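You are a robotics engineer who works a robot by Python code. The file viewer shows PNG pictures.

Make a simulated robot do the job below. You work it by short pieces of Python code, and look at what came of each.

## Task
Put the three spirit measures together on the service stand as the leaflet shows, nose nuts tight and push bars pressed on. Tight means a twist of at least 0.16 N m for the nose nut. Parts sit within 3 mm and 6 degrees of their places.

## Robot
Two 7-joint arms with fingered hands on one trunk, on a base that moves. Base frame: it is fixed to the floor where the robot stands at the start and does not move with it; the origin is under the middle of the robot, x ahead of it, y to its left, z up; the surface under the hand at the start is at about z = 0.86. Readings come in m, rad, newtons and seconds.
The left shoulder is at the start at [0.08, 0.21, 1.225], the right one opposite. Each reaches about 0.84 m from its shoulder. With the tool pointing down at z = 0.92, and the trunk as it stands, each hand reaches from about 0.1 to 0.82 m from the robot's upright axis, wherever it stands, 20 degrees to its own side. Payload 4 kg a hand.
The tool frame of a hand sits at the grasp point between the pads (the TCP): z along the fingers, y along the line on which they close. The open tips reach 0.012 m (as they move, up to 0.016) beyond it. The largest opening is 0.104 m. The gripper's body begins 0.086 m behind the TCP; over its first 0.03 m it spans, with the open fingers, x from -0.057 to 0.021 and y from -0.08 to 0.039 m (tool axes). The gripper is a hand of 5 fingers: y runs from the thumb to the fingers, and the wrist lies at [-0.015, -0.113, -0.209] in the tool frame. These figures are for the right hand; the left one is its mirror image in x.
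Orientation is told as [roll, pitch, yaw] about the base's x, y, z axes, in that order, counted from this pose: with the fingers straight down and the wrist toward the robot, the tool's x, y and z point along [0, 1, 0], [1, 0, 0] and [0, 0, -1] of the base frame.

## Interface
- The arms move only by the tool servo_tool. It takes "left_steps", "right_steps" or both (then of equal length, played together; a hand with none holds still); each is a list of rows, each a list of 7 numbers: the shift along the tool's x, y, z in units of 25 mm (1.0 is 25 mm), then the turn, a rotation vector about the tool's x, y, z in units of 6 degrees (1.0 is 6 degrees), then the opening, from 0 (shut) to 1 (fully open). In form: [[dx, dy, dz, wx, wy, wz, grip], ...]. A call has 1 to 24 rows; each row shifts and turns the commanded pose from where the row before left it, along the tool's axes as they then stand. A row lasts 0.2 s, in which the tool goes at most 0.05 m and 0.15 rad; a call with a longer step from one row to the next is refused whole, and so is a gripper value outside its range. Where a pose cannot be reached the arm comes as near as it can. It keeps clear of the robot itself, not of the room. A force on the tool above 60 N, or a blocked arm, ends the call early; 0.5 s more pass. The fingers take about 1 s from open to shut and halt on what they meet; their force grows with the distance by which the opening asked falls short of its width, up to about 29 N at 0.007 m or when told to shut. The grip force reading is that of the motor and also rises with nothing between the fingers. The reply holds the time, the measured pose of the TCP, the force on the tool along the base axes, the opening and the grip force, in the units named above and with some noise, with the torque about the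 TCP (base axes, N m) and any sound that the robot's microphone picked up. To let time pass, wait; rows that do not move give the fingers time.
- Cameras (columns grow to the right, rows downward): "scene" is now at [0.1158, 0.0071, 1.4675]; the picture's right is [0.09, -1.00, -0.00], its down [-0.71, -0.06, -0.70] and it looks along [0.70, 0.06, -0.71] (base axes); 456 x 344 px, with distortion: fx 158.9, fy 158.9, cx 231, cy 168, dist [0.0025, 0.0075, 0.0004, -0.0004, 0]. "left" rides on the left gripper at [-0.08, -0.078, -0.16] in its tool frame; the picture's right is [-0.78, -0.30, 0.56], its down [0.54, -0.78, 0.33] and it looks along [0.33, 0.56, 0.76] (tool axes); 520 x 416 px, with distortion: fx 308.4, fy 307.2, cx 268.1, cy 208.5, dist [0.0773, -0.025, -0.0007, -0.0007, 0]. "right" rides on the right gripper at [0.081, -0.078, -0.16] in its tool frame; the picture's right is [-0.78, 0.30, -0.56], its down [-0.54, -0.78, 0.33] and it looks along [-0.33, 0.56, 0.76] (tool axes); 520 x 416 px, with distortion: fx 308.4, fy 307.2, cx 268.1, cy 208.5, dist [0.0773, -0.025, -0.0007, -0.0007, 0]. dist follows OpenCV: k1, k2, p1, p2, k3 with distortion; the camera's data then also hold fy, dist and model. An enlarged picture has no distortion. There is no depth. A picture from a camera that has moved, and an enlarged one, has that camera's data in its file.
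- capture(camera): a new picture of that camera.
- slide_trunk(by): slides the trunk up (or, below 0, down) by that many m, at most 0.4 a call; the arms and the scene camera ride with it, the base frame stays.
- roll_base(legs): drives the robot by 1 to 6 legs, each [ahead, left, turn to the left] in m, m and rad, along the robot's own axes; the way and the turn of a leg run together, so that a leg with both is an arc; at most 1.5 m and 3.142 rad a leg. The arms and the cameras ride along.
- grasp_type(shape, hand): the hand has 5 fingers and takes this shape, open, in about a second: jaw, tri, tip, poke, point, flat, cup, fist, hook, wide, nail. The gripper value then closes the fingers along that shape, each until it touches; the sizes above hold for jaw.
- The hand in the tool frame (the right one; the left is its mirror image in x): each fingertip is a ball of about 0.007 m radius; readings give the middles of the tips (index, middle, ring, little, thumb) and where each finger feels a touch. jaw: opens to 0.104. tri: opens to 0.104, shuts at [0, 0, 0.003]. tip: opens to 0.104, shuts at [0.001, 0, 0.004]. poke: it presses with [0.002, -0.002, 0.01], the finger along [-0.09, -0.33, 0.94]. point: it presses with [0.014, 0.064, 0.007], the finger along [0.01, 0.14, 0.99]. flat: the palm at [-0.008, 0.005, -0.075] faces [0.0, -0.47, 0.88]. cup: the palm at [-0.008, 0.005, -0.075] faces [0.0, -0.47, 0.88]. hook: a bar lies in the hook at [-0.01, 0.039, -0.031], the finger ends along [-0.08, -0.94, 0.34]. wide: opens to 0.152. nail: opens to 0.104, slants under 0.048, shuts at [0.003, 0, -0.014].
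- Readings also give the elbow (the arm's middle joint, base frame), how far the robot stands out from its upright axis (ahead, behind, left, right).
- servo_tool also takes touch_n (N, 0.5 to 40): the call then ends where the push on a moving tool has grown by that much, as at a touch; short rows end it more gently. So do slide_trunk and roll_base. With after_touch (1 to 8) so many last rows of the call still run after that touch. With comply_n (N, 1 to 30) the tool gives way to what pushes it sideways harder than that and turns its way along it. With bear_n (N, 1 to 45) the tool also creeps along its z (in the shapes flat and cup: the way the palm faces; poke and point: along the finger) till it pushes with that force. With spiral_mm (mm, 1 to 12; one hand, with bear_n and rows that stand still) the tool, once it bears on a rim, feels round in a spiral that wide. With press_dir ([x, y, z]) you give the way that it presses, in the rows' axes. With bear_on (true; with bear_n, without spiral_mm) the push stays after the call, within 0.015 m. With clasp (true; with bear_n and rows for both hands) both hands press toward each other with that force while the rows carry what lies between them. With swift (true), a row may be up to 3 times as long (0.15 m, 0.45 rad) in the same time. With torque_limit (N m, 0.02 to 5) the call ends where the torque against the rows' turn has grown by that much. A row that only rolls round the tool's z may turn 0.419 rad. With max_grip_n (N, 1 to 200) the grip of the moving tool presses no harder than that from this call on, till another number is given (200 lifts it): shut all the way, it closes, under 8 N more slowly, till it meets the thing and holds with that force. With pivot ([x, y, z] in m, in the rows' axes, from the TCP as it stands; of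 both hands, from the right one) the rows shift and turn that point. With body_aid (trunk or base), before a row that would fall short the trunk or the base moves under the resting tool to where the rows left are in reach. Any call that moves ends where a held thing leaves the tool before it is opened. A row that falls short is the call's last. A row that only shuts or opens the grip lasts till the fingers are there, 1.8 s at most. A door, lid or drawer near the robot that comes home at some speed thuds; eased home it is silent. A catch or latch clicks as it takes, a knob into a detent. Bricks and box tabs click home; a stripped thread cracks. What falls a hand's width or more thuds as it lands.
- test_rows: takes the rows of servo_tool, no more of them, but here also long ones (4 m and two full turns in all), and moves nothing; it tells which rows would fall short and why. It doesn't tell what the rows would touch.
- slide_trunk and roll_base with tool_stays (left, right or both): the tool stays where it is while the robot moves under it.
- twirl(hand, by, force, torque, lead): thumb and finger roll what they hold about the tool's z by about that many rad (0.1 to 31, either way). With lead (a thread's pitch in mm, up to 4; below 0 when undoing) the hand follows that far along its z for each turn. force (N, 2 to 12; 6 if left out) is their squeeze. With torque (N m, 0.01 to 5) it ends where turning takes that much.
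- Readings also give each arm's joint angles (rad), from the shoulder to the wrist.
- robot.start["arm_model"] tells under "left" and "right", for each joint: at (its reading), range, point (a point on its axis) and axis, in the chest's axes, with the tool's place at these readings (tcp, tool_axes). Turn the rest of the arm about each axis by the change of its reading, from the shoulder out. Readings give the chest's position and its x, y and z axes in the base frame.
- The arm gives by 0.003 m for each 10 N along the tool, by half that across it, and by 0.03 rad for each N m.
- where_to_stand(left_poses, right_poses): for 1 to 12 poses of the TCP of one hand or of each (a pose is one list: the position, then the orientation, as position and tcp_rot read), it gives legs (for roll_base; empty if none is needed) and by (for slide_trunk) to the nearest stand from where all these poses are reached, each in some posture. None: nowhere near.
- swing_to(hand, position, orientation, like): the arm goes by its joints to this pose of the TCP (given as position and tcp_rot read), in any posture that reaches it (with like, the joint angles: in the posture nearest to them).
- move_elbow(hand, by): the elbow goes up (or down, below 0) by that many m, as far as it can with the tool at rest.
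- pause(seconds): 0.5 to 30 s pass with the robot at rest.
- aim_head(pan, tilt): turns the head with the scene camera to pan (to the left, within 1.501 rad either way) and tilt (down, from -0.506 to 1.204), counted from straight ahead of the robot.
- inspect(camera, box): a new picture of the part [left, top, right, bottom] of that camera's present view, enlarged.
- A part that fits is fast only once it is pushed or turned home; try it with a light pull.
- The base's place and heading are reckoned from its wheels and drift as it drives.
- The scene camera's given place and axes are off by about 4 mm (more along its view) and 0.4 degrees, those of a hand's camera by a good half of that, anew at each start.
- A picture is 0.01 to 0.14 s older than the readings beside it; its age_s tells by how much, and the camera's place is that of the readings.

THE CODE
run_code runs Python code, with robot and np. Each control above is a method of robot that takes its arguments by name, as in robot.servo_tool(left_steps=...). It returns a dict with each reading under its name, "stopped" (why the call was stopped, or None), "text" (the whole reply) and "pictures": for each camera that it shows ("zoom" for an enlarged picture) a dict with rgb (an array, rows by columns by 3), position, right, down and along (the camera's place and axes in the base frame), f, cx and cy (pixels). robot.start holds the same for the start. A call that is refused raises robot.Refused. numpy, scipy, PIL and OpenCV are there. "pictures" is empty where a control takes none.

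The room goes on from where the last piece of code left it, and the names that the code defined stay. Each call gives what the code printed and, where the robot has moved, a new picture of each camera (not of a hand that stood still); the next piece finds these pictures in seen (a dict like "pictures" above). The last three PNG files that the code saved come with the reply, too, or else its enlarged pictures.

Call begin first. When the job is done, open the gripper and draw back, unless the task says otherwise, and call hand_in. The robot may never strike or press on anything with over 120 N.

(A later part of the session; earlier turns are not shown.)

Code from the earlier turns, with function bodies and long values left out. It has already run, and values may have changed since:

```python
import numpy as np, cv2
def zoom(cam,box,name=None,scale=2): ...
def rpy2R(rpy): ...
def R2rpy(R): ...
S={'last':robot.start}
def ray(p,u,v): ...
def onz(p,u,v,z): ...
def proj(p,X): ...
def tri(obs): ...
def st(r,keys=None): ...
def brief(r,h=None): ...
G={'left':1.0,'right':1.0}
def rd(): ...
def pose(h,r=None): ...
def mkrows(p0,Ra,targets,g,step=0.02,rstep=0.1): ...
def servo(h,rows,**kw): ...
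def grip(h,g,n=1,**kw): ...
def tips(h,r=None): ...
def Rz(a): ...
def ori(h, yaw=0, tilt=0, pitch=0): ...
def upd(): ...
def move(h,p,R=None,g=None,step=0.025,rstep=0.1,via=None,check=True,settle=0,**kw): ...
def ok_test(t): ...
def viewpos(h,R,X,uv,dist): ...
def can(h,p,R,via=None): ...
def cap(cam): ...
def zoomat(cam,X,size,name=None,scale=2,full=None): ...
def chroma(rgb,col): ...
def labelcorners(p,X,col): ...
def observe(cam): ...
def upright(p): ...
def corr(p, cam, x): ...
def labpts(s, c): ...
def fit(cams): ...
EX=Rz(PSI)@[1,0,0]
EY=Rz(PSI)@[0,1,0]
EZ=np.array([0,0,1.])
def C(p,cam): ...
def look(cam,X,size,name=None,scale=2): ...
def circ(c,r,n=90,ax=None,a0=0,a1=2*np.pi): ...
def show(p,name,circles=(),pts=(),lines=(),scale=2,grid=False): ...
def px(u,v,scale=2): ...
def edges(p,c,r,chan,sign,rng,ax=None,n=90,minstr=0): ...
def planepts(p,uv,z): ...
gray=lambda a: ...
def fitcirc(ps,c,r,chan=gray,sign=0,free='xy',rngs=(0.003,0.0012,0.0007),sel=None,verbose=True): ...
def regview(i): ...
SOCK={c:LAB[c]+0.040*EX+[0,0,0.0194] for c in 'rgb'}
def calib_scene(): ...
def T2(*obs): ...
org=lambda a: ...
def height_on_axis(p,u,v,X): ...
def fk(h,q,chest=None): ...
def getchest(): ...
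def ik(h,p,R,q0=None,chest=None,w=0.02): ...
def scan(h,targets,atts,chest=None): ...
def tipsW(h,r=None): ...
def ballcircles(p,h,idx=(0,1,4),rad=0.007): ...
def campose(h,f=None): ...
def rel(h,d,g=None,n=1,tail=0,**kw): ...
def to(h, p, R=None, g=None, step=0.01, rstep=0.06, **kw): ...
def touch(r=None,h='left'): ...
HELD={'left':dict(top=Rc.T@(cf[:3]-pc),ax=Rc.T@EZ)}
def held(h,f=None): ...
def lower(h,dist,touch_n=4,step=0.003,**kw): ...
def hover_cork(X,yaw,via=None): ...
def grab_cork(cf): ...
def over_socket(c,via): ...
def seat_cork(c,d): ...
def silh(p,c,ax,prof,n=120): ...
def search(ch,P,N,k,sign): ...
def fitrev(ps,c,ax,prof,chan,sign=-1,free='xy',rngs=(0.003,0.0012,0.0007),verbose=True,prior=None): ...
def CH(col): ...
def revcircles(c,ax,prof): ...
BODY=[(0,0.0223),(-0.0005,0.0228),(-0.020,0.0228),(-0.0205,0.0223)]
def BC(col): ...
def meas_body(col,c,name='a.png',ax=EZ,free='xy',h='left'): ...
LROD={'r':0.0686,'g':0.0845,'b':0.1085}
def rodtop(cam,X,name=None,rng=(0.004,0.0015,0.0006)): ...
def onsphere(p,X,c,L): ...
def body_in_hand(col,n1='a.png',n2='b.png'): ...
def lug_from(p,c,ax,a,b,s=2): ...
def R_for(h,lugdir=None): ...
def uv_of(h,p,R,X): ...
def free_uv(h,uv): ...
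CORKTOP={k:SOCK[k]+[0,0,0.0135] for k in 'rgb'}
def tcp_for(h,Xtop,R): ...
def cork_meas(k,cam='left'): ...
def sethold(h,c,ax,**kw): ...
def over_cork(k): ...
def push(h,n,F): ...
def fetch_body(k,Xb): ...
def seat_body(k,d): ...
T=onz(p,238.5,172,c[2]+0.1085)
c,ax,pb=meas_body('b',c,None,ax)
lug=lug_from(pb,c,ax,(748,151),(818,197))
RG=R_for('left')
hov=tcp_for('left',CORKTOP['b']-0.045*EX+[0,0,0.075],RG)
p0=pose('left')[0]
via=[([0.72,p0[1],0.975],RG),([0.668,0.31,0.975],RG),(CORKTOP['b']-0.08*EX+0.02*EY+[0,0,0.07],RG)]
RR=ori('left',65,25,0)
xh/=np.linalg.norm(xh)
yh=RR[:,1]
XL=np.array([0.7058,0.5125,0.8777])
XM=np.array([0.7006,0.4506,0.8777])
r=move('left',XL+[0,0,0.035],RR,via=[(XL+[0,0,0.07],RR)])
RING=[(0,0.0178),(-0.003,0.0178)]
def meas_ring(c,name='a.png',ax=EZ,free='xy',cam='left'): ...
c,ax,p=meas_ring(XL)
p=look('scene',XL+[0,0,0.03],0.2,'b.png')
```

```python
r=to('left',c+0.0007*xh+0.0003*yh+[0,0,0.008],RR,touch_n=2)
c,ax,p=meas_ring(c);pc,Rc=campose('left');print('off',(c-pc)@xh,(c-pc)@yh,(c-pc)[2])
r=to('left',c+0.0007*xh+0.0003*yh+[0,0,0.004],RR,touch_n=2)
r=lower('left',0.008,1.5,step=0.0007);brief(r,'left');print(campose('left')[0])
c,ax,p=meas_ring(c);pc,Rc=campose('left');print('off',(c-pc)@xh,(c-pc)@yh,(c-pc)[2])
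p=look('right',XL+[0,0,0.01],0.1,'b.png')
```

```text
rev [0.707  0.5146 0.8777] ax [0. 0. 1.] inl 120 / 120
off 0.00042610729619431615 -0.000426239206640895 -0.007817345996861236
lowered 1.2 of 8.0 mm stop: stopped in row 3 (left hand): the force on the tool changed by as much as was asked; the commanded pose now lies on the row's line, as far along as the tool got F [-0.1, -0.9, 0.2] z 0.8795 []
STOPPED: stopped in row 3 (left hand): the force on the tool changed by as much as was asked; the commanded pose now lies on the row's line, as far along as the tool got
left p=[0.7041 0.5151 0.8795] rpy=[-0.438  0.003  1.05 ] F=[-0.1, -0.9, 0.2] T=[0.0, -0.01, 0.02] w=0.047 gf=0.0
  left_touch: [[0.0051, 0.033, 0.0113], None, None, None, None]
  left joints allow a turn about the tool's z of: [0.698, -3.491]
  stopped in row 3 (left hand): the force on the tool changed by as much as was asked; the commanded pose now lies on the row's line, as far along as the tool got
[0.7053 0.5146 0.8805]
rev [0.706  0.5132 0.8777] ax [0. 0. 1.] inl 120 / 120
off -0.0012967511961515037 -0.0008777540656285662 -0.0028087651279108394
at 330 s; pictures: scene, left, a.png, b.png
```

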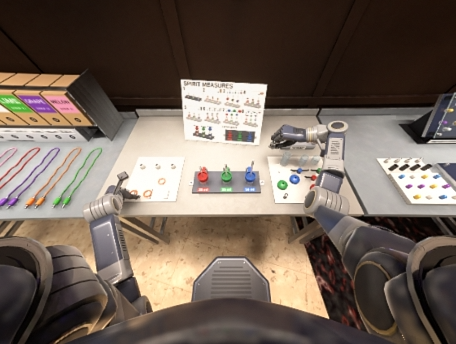

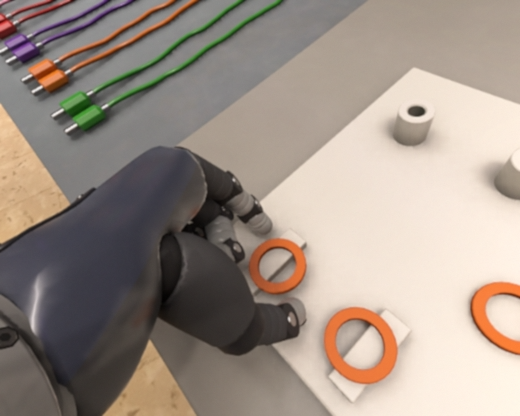

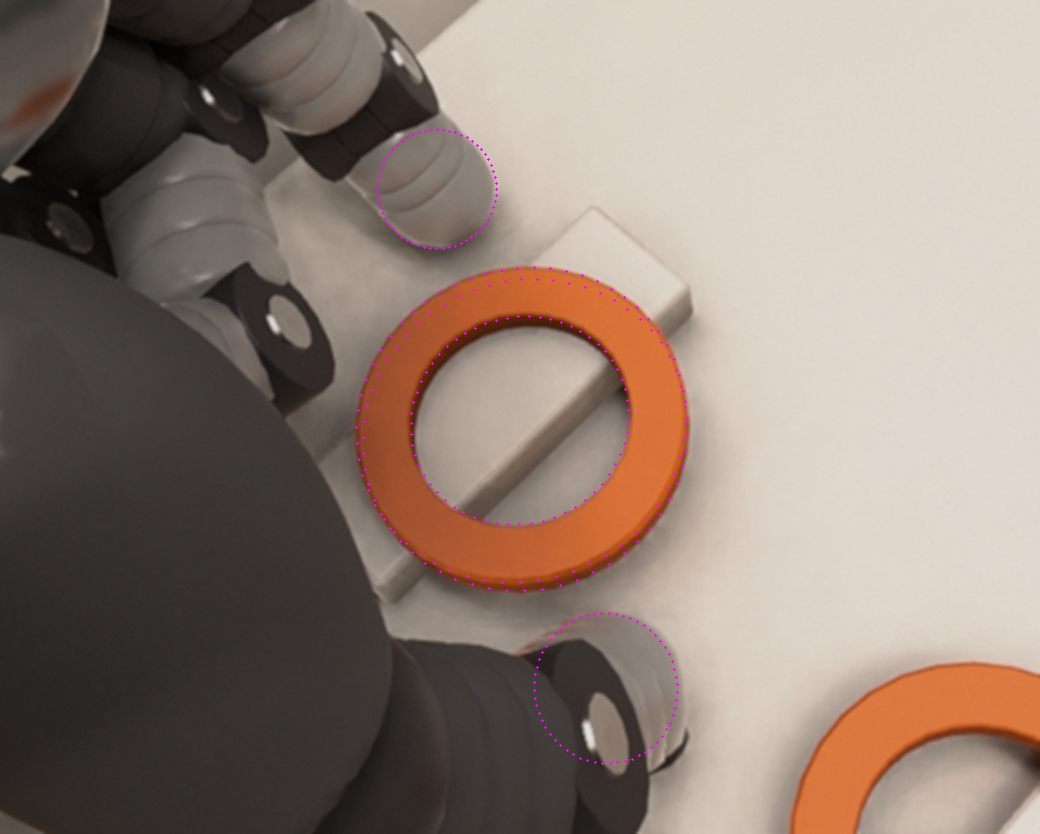

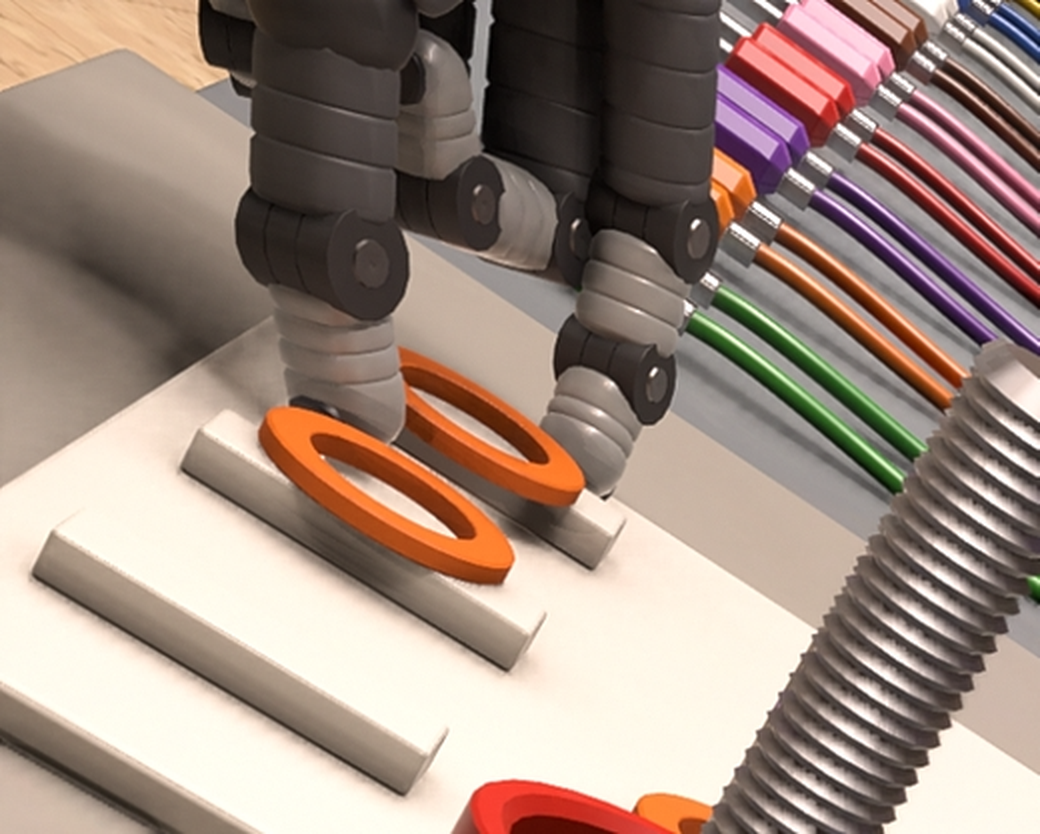

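```python
rel('left',-0.0005*xh-0.0004*yh+[0,0,0.0006],tail=1)
r=grip('left',0.0,max_grip_n=5);r=upd();brief(r,'left');print(tips('left')[[0,4]])
c,ax,p=meas_ring(c);sethold('left',c,EZ);print(HELD['left']['top'])
p=look('right',XL+[0,0,0.005],0.08,'c.png')
r=rel('left',[0,0,0.04],n=5);brief(r,'left')
c,ax=held('left');c,ax,p=meas_ring(c,ax=ax)
p=look('right',c,0.08);show(p,'b.png',circles=revcircles(c,ax,RING))
```

```text
left p=[0.7038 0.5134 0.881 ] rpy=[-0.438  0.004  1.05 ] F=[-0.4, 0.2, -0.2] T=[-0.02, 0.01, -0.02] w=0.029 gf=5.1
  left_mean force: [-0.17, 0.03, 0.42]
  left_touch: [[-0.0014, 0.0175, 0.0048], None, None, None, [0.0006, -0.0179, 0.0034]]
  right_mean force: [-0.27, 0.14, -0.03]
[[-0.0001  0.0218  0.0041]
 [ 0.0001 -0.024   0.003 ]]
rev [0.7059 0.515  0.8777] ax [0. 0. 1.] inl 88 / 106
[0.0013 0.0003 0.0046]
left p=[0.7043 0.5131 0.9213] rpy=[-0.438  0.004  1.05 ] F=[-0.3, 0.4, 0.3] T=[0.03, 0.0, -0.01] w=0.0289 gf=4.7
  left_touch: [[0.0003, 0.0173, 0.0057], None, None, None, [0.001, -0.0194, 0.002]]
  left joints allow a turn about the tool's z of: [3.84, -3.491]
rev [0.7048 0.5131 0.9169] ax [-0.001  0.001  1.   ] inl 99 / 104
at 334 s; pictures: scene, left, c.png, a.png, b.png
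```

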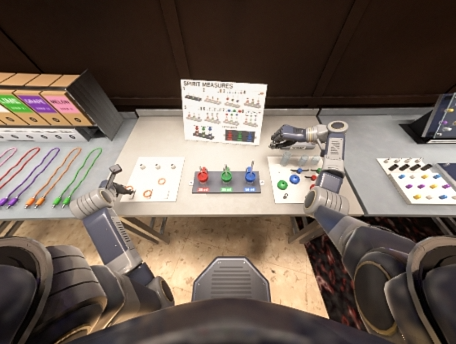

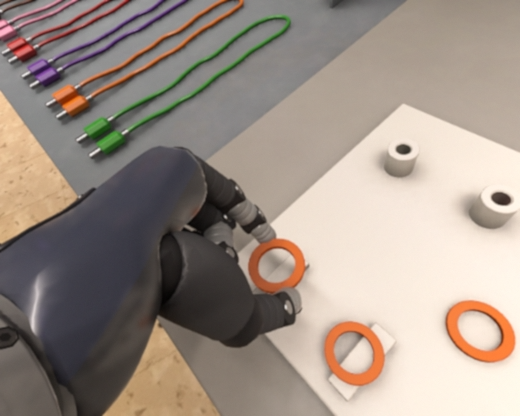

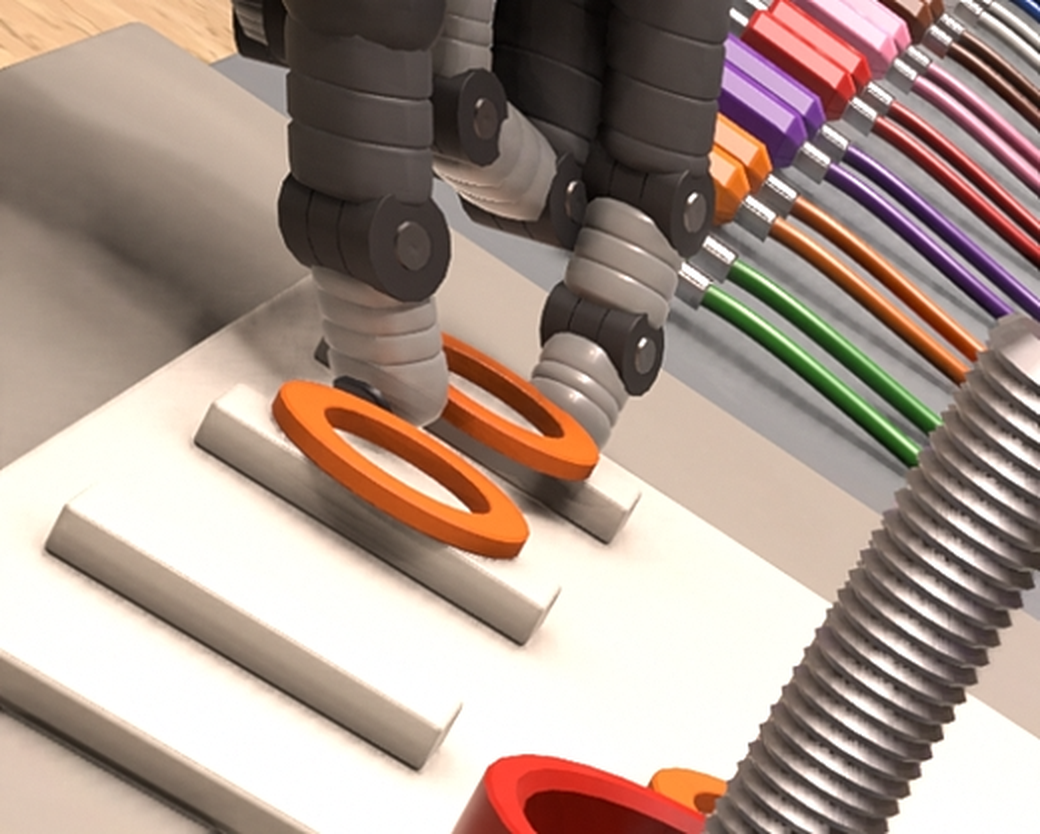

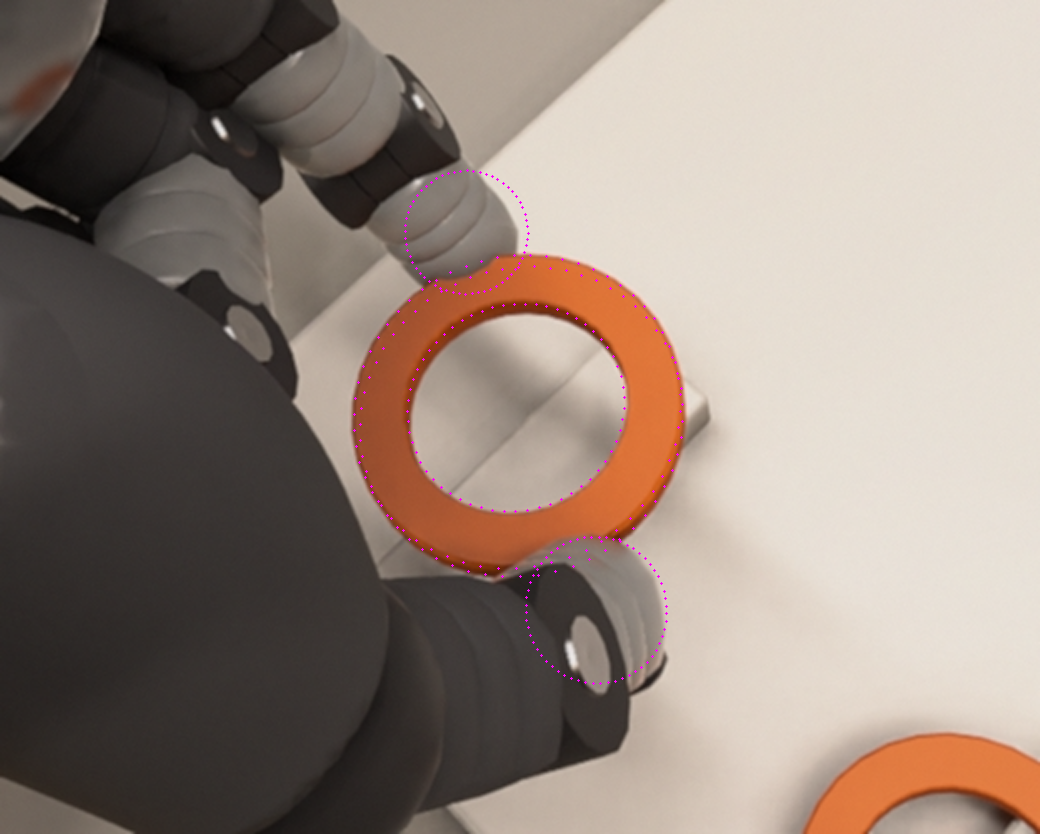

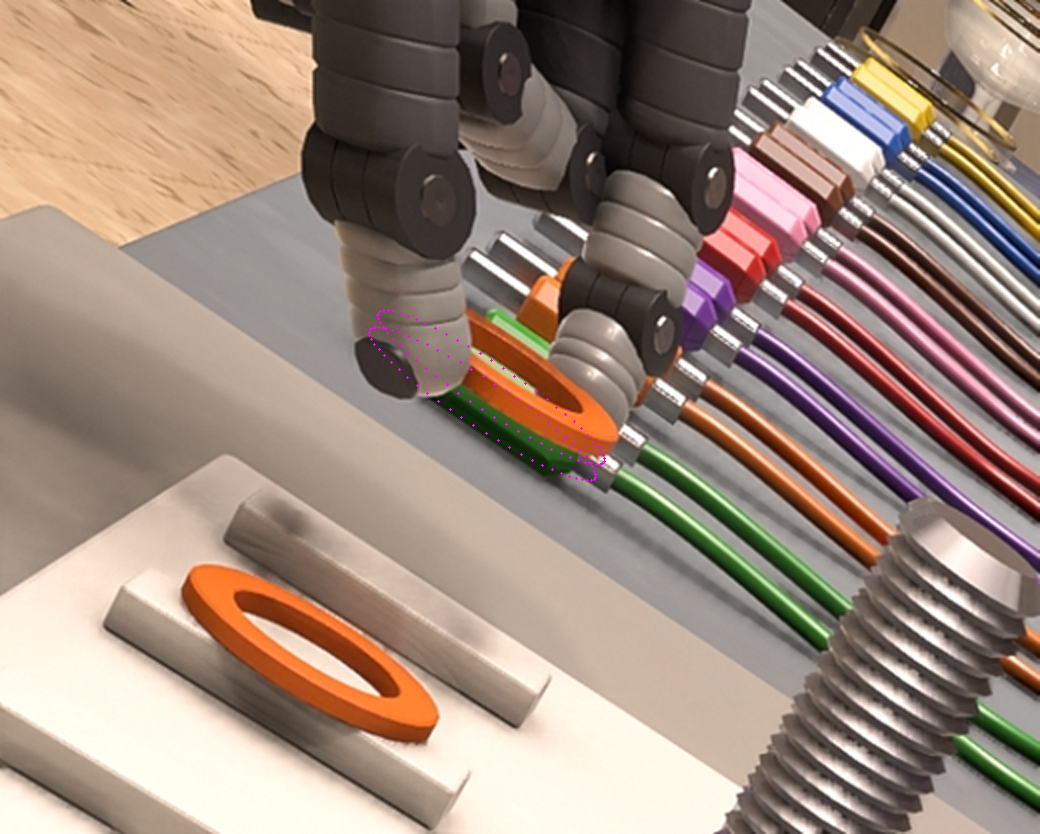

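```python
sethold('left',c,EZ)
RIM={k:SOCK[k]+[0,0,0.034] for k in 'rgb'}
RTOP={k:RIM[k]+[0,0,LROD[k]] for k in 'rgb'}
tgt=tcp_for('left',RTOP['b']+[0,0,0.016],RR)
via=[([0.70,0.45,1.0],RR),([0.70,0.25,1.06],RR),(tgt+[0,0,0.006],RR)]
print(can('left',tgt,RR,via))
print(can('left',tgt-[0,0,0.11],RR,via+[(tgt,RR)]))
r=move('left',tgt,RR,via=via,step=0.02);upd();brief(S['last'],'left');print(S['last']['left_joint angles'])
c,ax=held('left');c,ax,p=meas_ring(c,ax=ax)
show(p,'a.png',circles=revcircles(c,ax,RING+[(0,0.0118)])+[(RTOP['b'],0.004),(RIM['b'],0.0228)])
p=look('right',RTOP['b'],0.1)
if p: show(p,'b.png',circles=revcircles(c,ax,RING)+[(RTOP['b'],0.004)])
```

```text
(True, 'every row is in reach')
(True, 'every row is in reach')
left p=[ 0.7236 -0.0021  1.0506] rpy=[-0.435  0.002  1.047] F=[0.5, -0.3, -0.2] T=[0.02, 0.02, 0.03] w=0.0323 gf=4.8
  left_mean force: [-0.14, 0.15, -0.11]
  left_touch: [[-0.0005, 0.0157, 0.0032], None, None, None, [0.0002, -0.0193, 0.0014]]
  right_mean force: [0.44, -0.06, -0.18]
[-1.312, 0.86, 0.611, 1.379, -1.239, -1.723, 1.649]
rev [ 0.7249 -0.0024  1.047 ] ax [ 0.002 -0.003  1.   ] inl 75 / 104
at 342 s; pictures: scene, left, a.png, b.png
```

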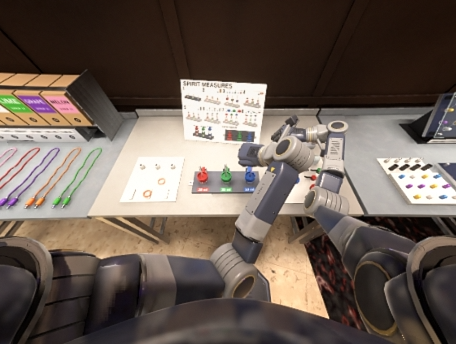

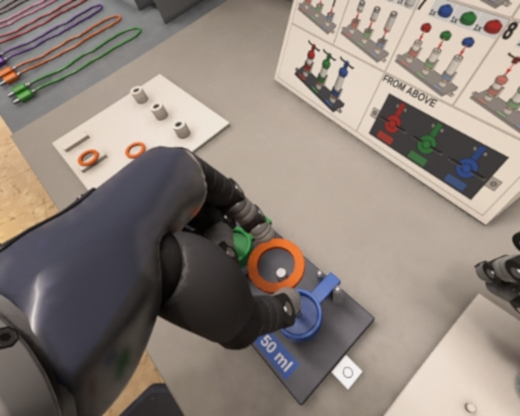

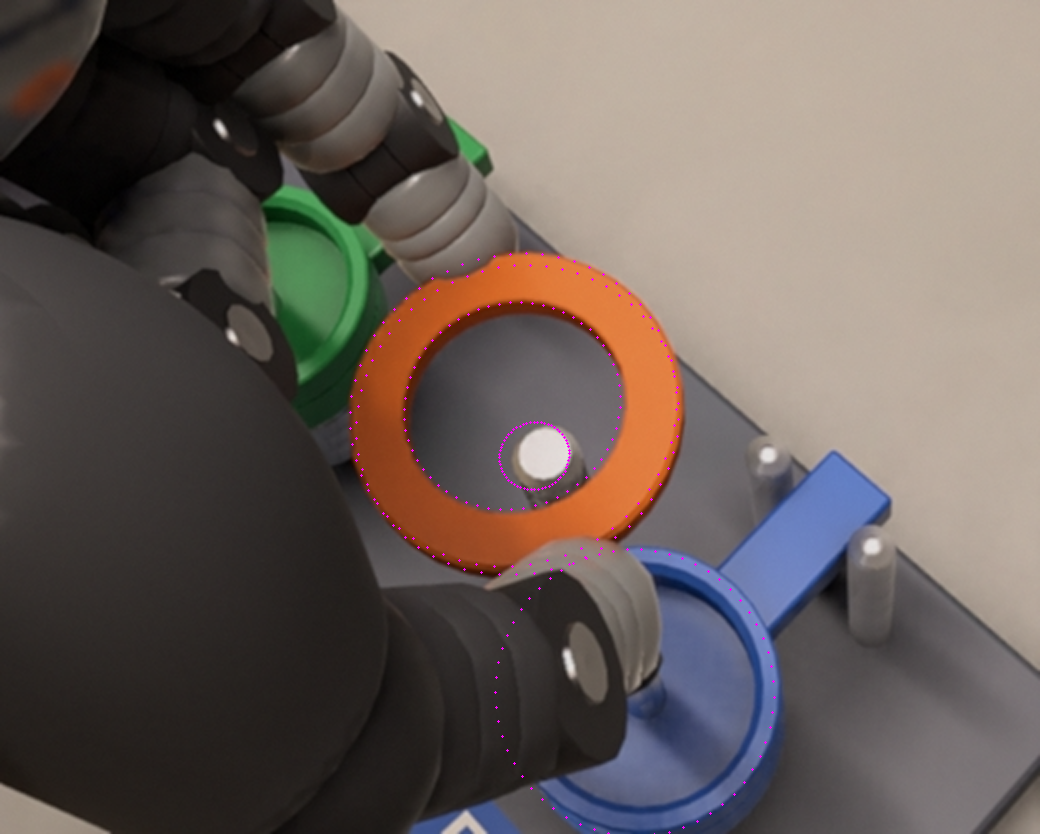

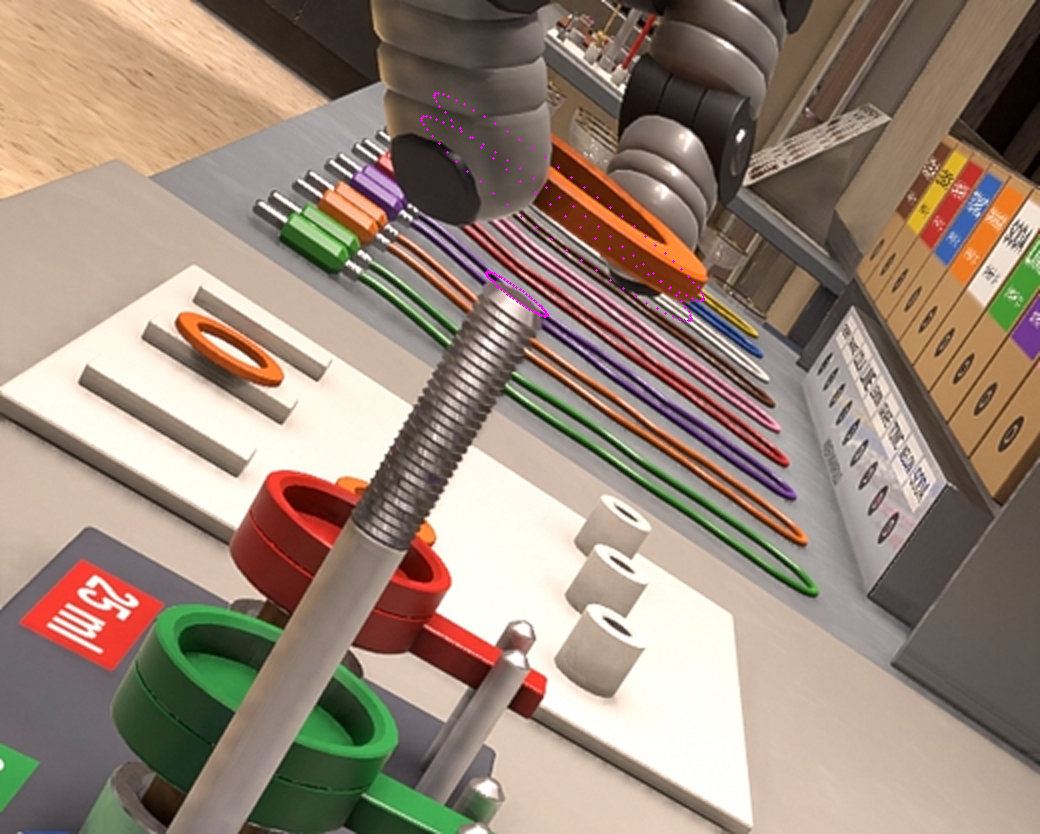

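```python
def ring_vs_cup(k,n1='a.png',n2='b.png'):
    c,ax=held('left');p=look('left',c,0.08)
    c,_=fitrev([p],c,ax,RING,org);b,_=fitrev([p],RIM[k],EZ,BODY,BC(k))
    show(p,n1,circles=revcircles(c,ax,RING)+revcircles(b,EZ,BODY[1:3]))
    d=c-b;print('ring - cup',d*1000)
    p=look('right',c-[0,0,0.005],0.07)
    if p: show(p,n2)
    return d,p
def ring_down(k):
    c,ax=held('left');dz=c[2]-(RIM[k][2]+0.016)
    r=lower('left',dz,2,step=0.006)
    if r['stopped']: raise RuntimeError('touch')
    upd()
    return ring_vs_cup(k)
d,pR=ring_down('b')
```

```text
lowered 101.5 of 105.9 mm stop: None F [-0.5, 0.9, -0.3] z 0.9491 []
rev [ 0.725  -0.002   0.9443] ax [ 0.002 -0.006  1.   ] inl 50 / 98
rev [ 0.7259 -0.0031  0.925 ] ax [0. 0. 1.] inl 38 / 58
ring - cup [-0.8327  1.1597 19.2216]
at 348 s; pictures: scene, left, a.png, b.png
```

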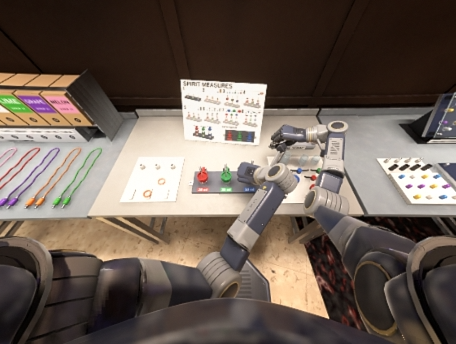

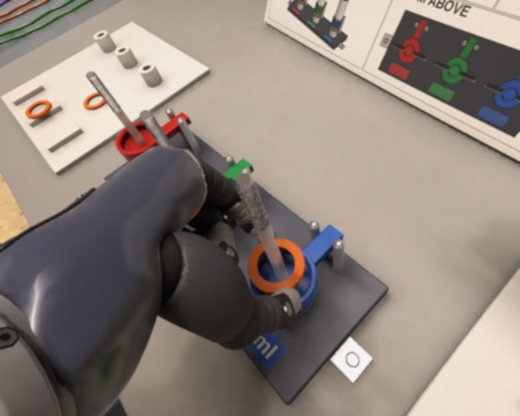

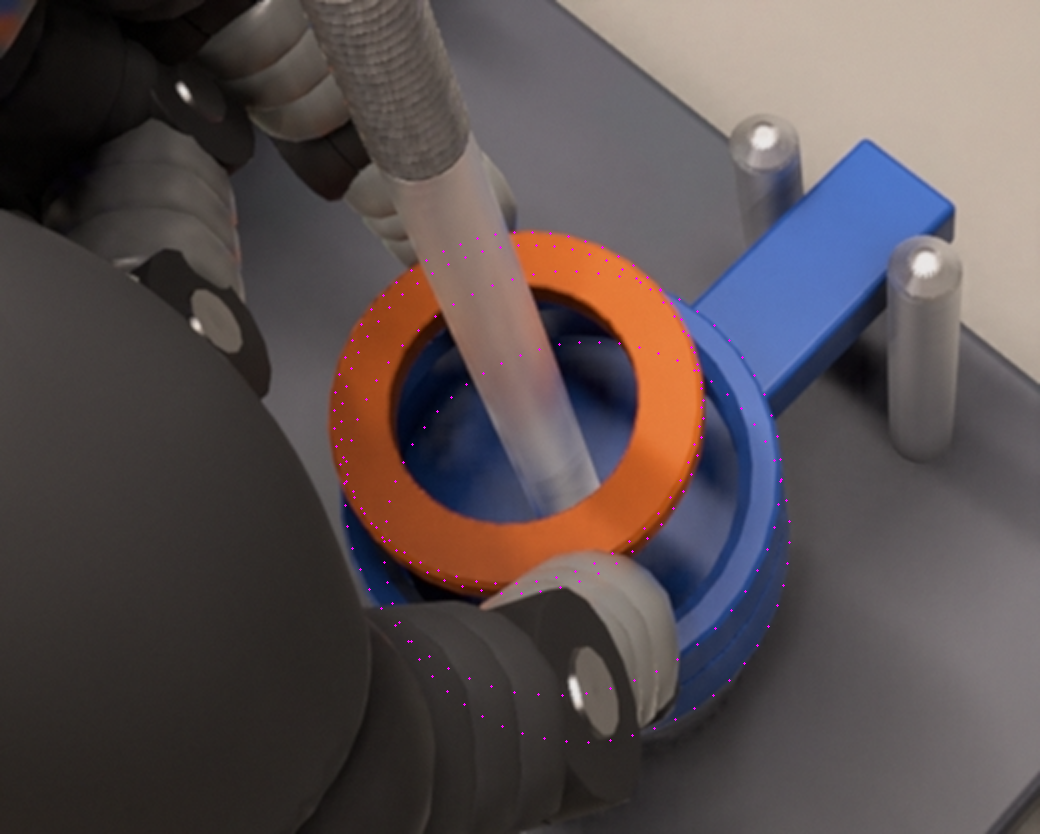

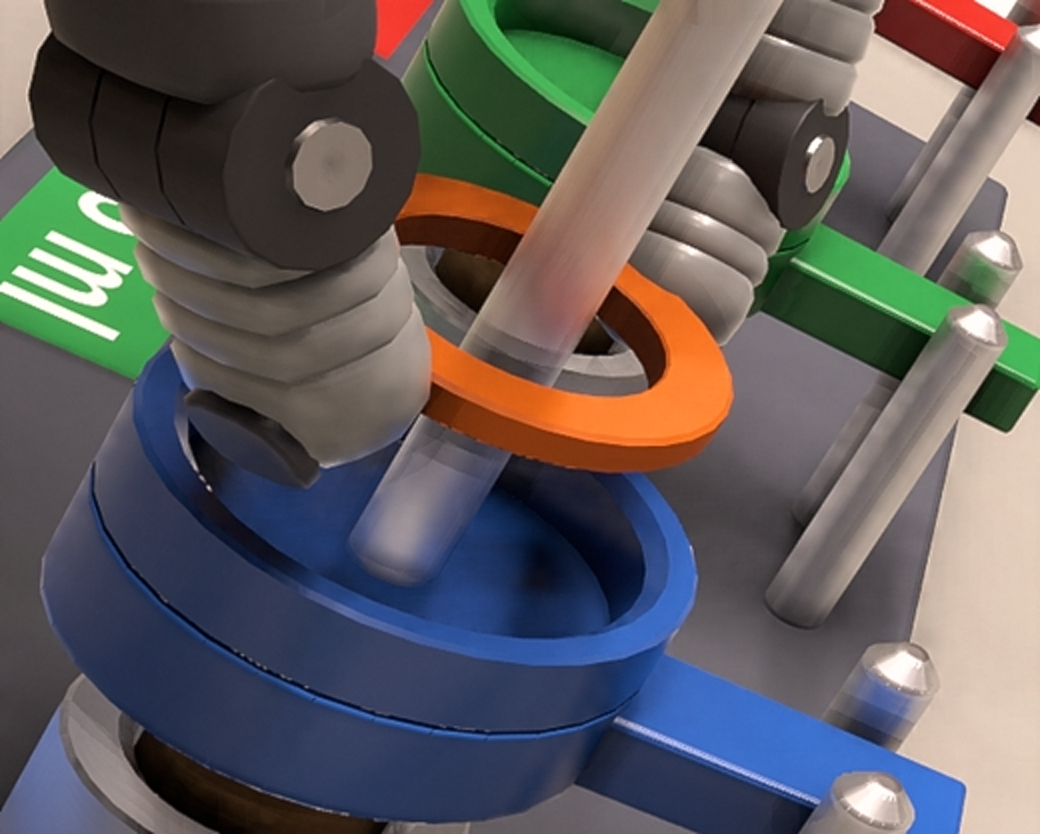

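```python
def reloff(L):
    # L: list of (camera position, object fit, target fit); returns object - target
    A=np.zeros((3,3));b=np.zeros(3);rs=[]
    for o,X,T in L:
        d=(X-o)/np.linalg.norm(X-o);M=np.eye(3)-np.outer(d,d);A+=M;b+=M@(X-T);rs.append((M,X-T))
    x=np.linalg.solve(A,b);return x,[round(float(np.linalg.norm(M@(x-v))*1000),2) for M,v in rs]
def ring_vs_cup(k,n1='a.png',n2='b.png'):
    c0,ax=held('left');L=[]
    for cam,n in (('left',n1),('right',n2)):
        p=look(cam,(c0+RIM[k])/2-[0,0,0.005],0.085)
        fr='xy' if cam=='left' else 'xz'
        c,_=fitrev([p],c0,ax,RING,org,free=fr,rngs=(0.004,0.002,0.001,0.0006));b,_=fitrev([p],RIM[k],EZ,BODY,BC(k),free=fr,rngs=(0.004,0.002,0.001,0.0006))
        show(p,n,circles=revcircles(c,ax,RING)+revcircles(b,EZ,BODY[1:3]));L.append((p['position'],c,b))
    d,e=reloff(L);print('ring - cup',d*1000,e,'left only',(L[0][1]-L[0][2])*1000)
    return d
r=rel('left',[0.0005,-0.0008,-0.006],n=2,tail=1,touch_n=2);brief(r,'left')
d=ring_vs_cup('b')
```

```text
left p=[ 0.7221 -0.0028  0.9426] rpy=[-0.435  0.002  1.05 ] F=[-0.1, -0.6, 0.4] T=[-0.02, 0.01, 0.01] w=0.0323 gf=4.8
  left_touch: [[-0.0005, 0.0161, 0.0036], None, None, None, [0.0006, -0.0193, 0.0022]]
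  left joints allow a turn about the tool's z of: [5.585, -1.571]
rev [ 0.7253 -0.0034  0.9371] ax [ 0.002 -0.004  1.   ] inl 51 / 93
rev [ 0.7261 -0.0036  0.925 ] ax [0. 0. 1.] inl 45 / 55
rev [ 0.7236 -0.0034  0.9391] ax [ 0.002 -0.004  1.   ] inl 54 / 65
rev [ 0.7243 -0.0035  0.9263] ax [0. 0. 1.] inl 67 / 69
ring - cup [-0.8289 -0.0602 12.858 ] [0.11, 0.11] left only [-0.7986  0.2158 12.1183]
at 349 s; pictures: scene, left, a.png, b.png
```

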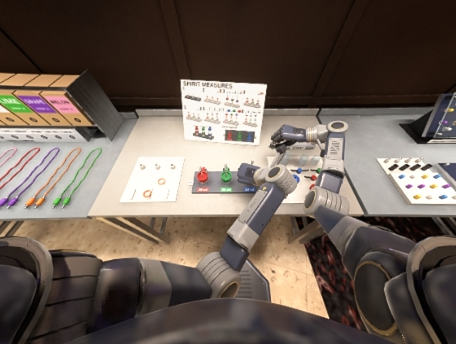

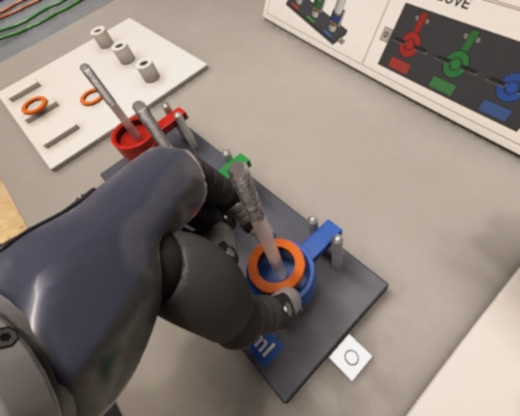

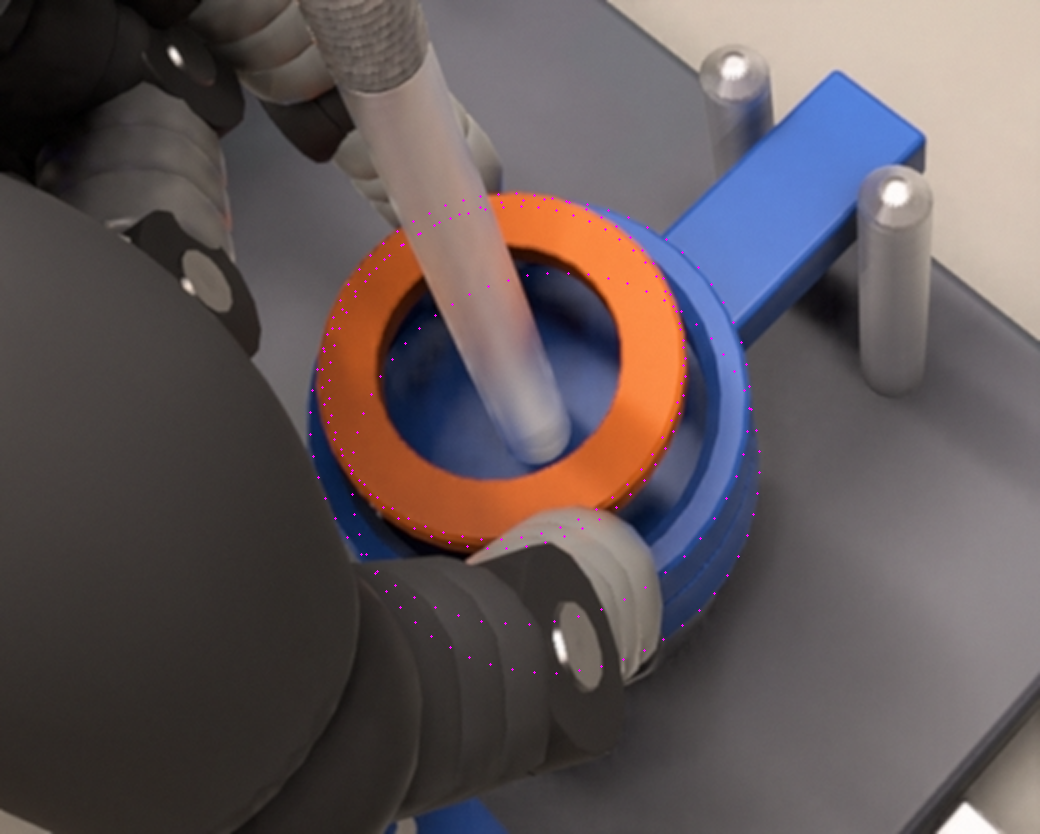

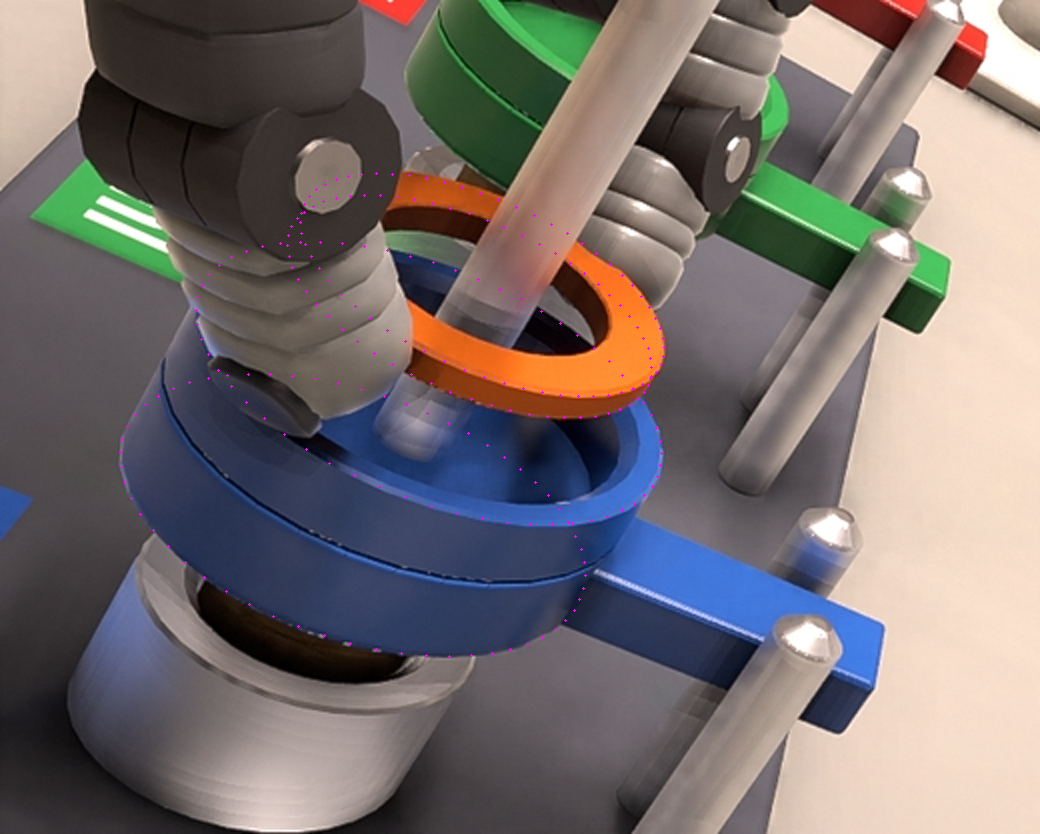

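```python
rel('left',[-d[0],-d[1],0],tail=1)
r=lower('left',0.005,1.2,step=0.0007)
d=ring_vs_cup('b',None,None)
if np.linalg.norm(d[:2])>0.0005:
    rel('left',[-d[0],-d[1],0.0003],tail=1);d=ring_vs_cup('b',None,None)
r=grip('left',0.42);r=upd();brief(r,'left')
p=look('left',RIM['b'],0.085);show(p,'a.png')
p=look('right',RIM['b'],0.07);show(p,'b.png')
```

```text
lowered 4.8 of 5.0 mm stop: stopped in row 8 (left hand): the force on the tool changed by as much as was asked; the commanded pose now lies on the row's line, as far along as the tool got F [0.6, -0.1, 1.8] z 0.937 []
rev [ 0.7261 -0.0029  0.9341] ax [ 0.001 -0.004  1.   ] inl 56 / 92
rev [ 0.7259 -0.0037  0.925 ] ax [0. 0. 1.] inl 38 / 59
rev [ 0.7249 -0.0031  0.9349] ax [ 0.001 -0.004  1.   ] inl 55 / 63
rev [ 0.7243 -0.0035  0.9263] ax [0. 0. 1.] inl 72 / 75
ring - cup [0.5293 1.2358 8.1213] [0.14, 0.14] left only [0.1984 0.8612 9.0403]
rev [ 0.7262 -0.003   0.9334] ax [ 0.002 -0.005  1.   ] inl 53 / 89
rev [ 0.7262 -0.0033  0.925 ] ax [0. 0. 1.] inl 38 / 57
rev [ 0.7244 -0.0033  0.9348] ax [ 0.002 -0.005  1.   ] inl 46 / 64
rev [ 0.7243 -0.0035  0.9263] ax [0. 0. 1.] inl 67 / 77
ring - cup [0.0556 0.2972 8.4328] [0.1, 0.1] left only [-0.036   0.3156  8.3566]
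left p=[ 0.7234 -0.0034  0.9372] rpy=[-0.435  0.002  1.05 ] F=[0.3, 0.7, 0.0] T=[0.02, -0.02, -0.02] w=0.0434 gf=0.1
  left_mean force: [0.58, -0.33, 0.28]
  right_mean force: [0.24, -0.02, -0.18]
at 354 s; pictures: scene, left, a.png, b.png
```

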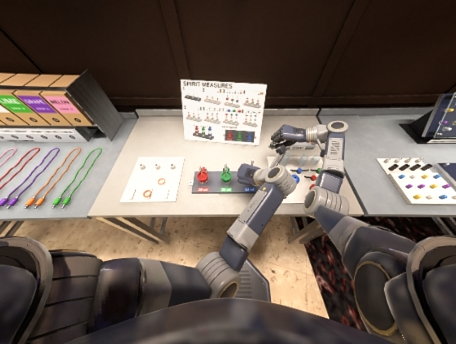

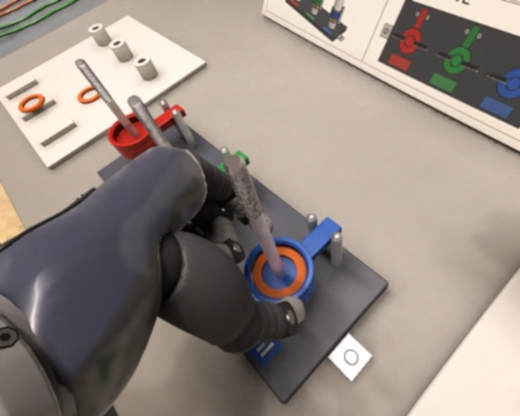

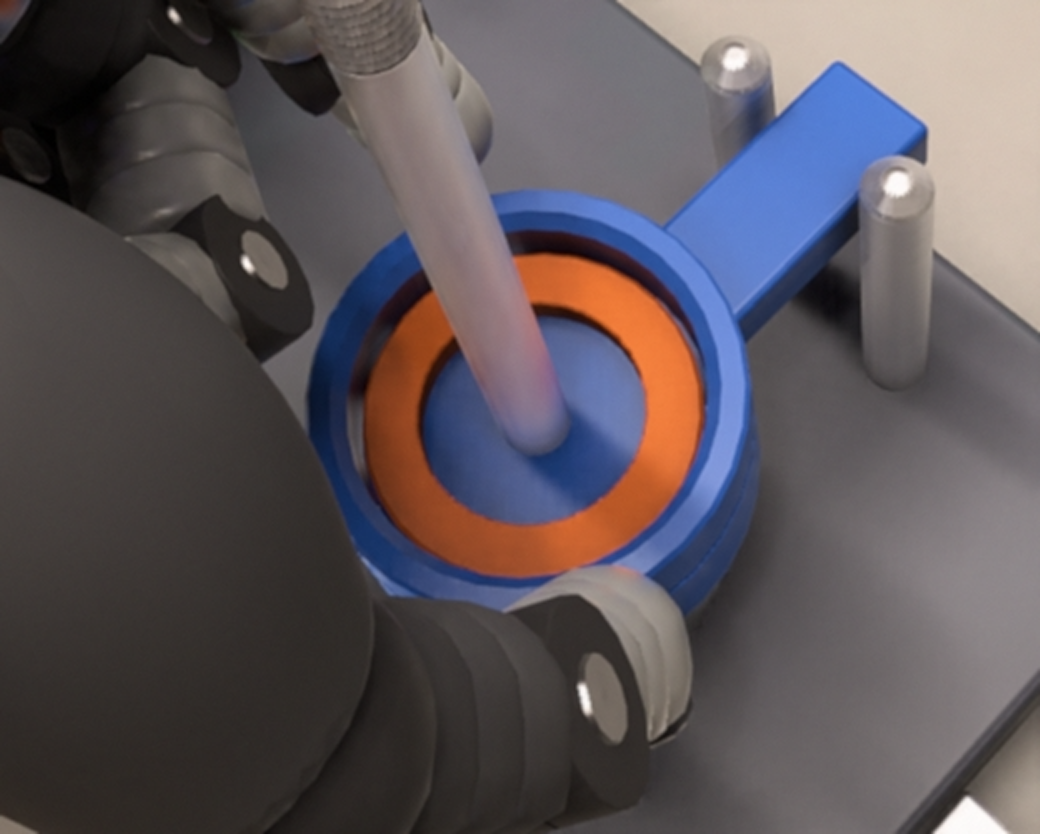

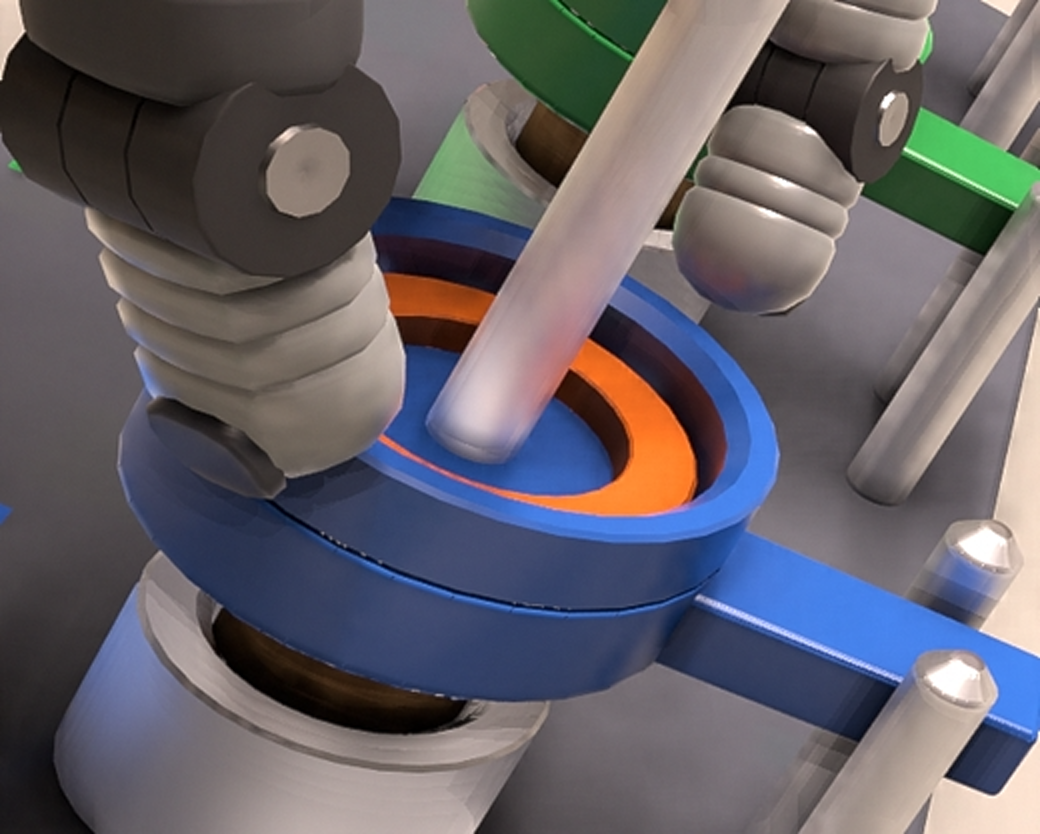

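```python
def leave_rod():
    rel('left',[0,0,0.015],n=2);rel('left',-0.07*EX,n=4)
def pick_ring_bar(X):
    r=move('left',X+[0,0,0.03],RR,g=0.45,via=[([0.67,0.33,0.96],RR),(X+[0,0,0.07],RR)]);upd()
    c,ax,p=meas_ring(X)
    if np.linalg.norm(c-X)>0.004: raise RuntimeError('moved')
    r=to('left',c+0.0007*xh+0.0003*yh+[0,0,0.009],RR,touch_n=2)
    c,ax,p=meas_ring(c);pc,Rc=campose('left')
    d=c+0.0007*xh+0.0003*yh-pc;rel('left',[d[0],d[1],0],tail=1)
    r=lower('left',0.011,1.5,step=0.0007);print(r.get('left_touch'))
    c,ax,p=meas_ring(c);pc,Rc=campose('left');print('off',(c-pc)@xh,(c-pc)@yh,(c-pc)[2])
    d=c+0.0007*xh+0.0003*yh-pc;rel('left',[d[0],d[1],0.0006],tail=1)
    r=grip('left',0.0,max_grip_n=5);r=upd();brief(r,'left')
    c,ax,p=meas_ring(c);sethold('left',c,EZ)
    r=rel('left',[0,0,0.04],n=5)
    c,ax=held('left');c,ax,p=meas_ring(c,ax=ax);sethold('left',c,ax);print(HELD['left']['top'])
    p=look('right',c,0.08);show(p,'b.png',circles=revcircles(c,ax,RING))
leave_rod()
r=move('left',[0.66,0.15,0.96],RR)
pick_ring_bar(XM+[0.0005,0.001,0])
```

```text
rev [0.7012 0.4516 0.8777] ax [0. 0. 1.] inl 88 / 90
rev [0.7017 0.4518 0.8777] ax [0. 0. 1.] inl 87 / 120
lowered 6.2 of 11.0 mm stop: stopped in row 11 (left hand): the force on the tool changed by as much as was asked; the commanded pose now lies on the row's line, as far along as the tool got F [0.3, 0.6, 0.5] z 0.8813 []
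None
rev [0.7016 0.4519 0.8777] ax [0. 0. 1.] inl 105 / 120
off -0.0005977073288274223 -0.001779633908000353 -0.003319439566172533
left p=[0.6983 0.4512 0.8824] rpy=[-0.436 -0.006  1.048] F=[-0.4, -0.4, -0.6] T=[0.01, -0.01, 0.01] w=0.0308 gf=5.2
  left_mean force: [-0.19, 0.4, 0.14]
  left_touch: [[-0.0005, 0.0169, 0.0044], None, None, None, [0.0001, -0.0182, 0.0026]]
  right_mean force: [-0.13, 0.44, 0.06]
rev [0.7005 0.4522 0.8777] ax [0. 0. 1.] inl 97 / 102
rev [0.7003 0.4517 0.9181] ax [-0.  0.  1.] inl 94 / 103
[ 0.0006 -0.0005  0.0029]
at 372 s; pictures: scene, left, a.png, b.png
```

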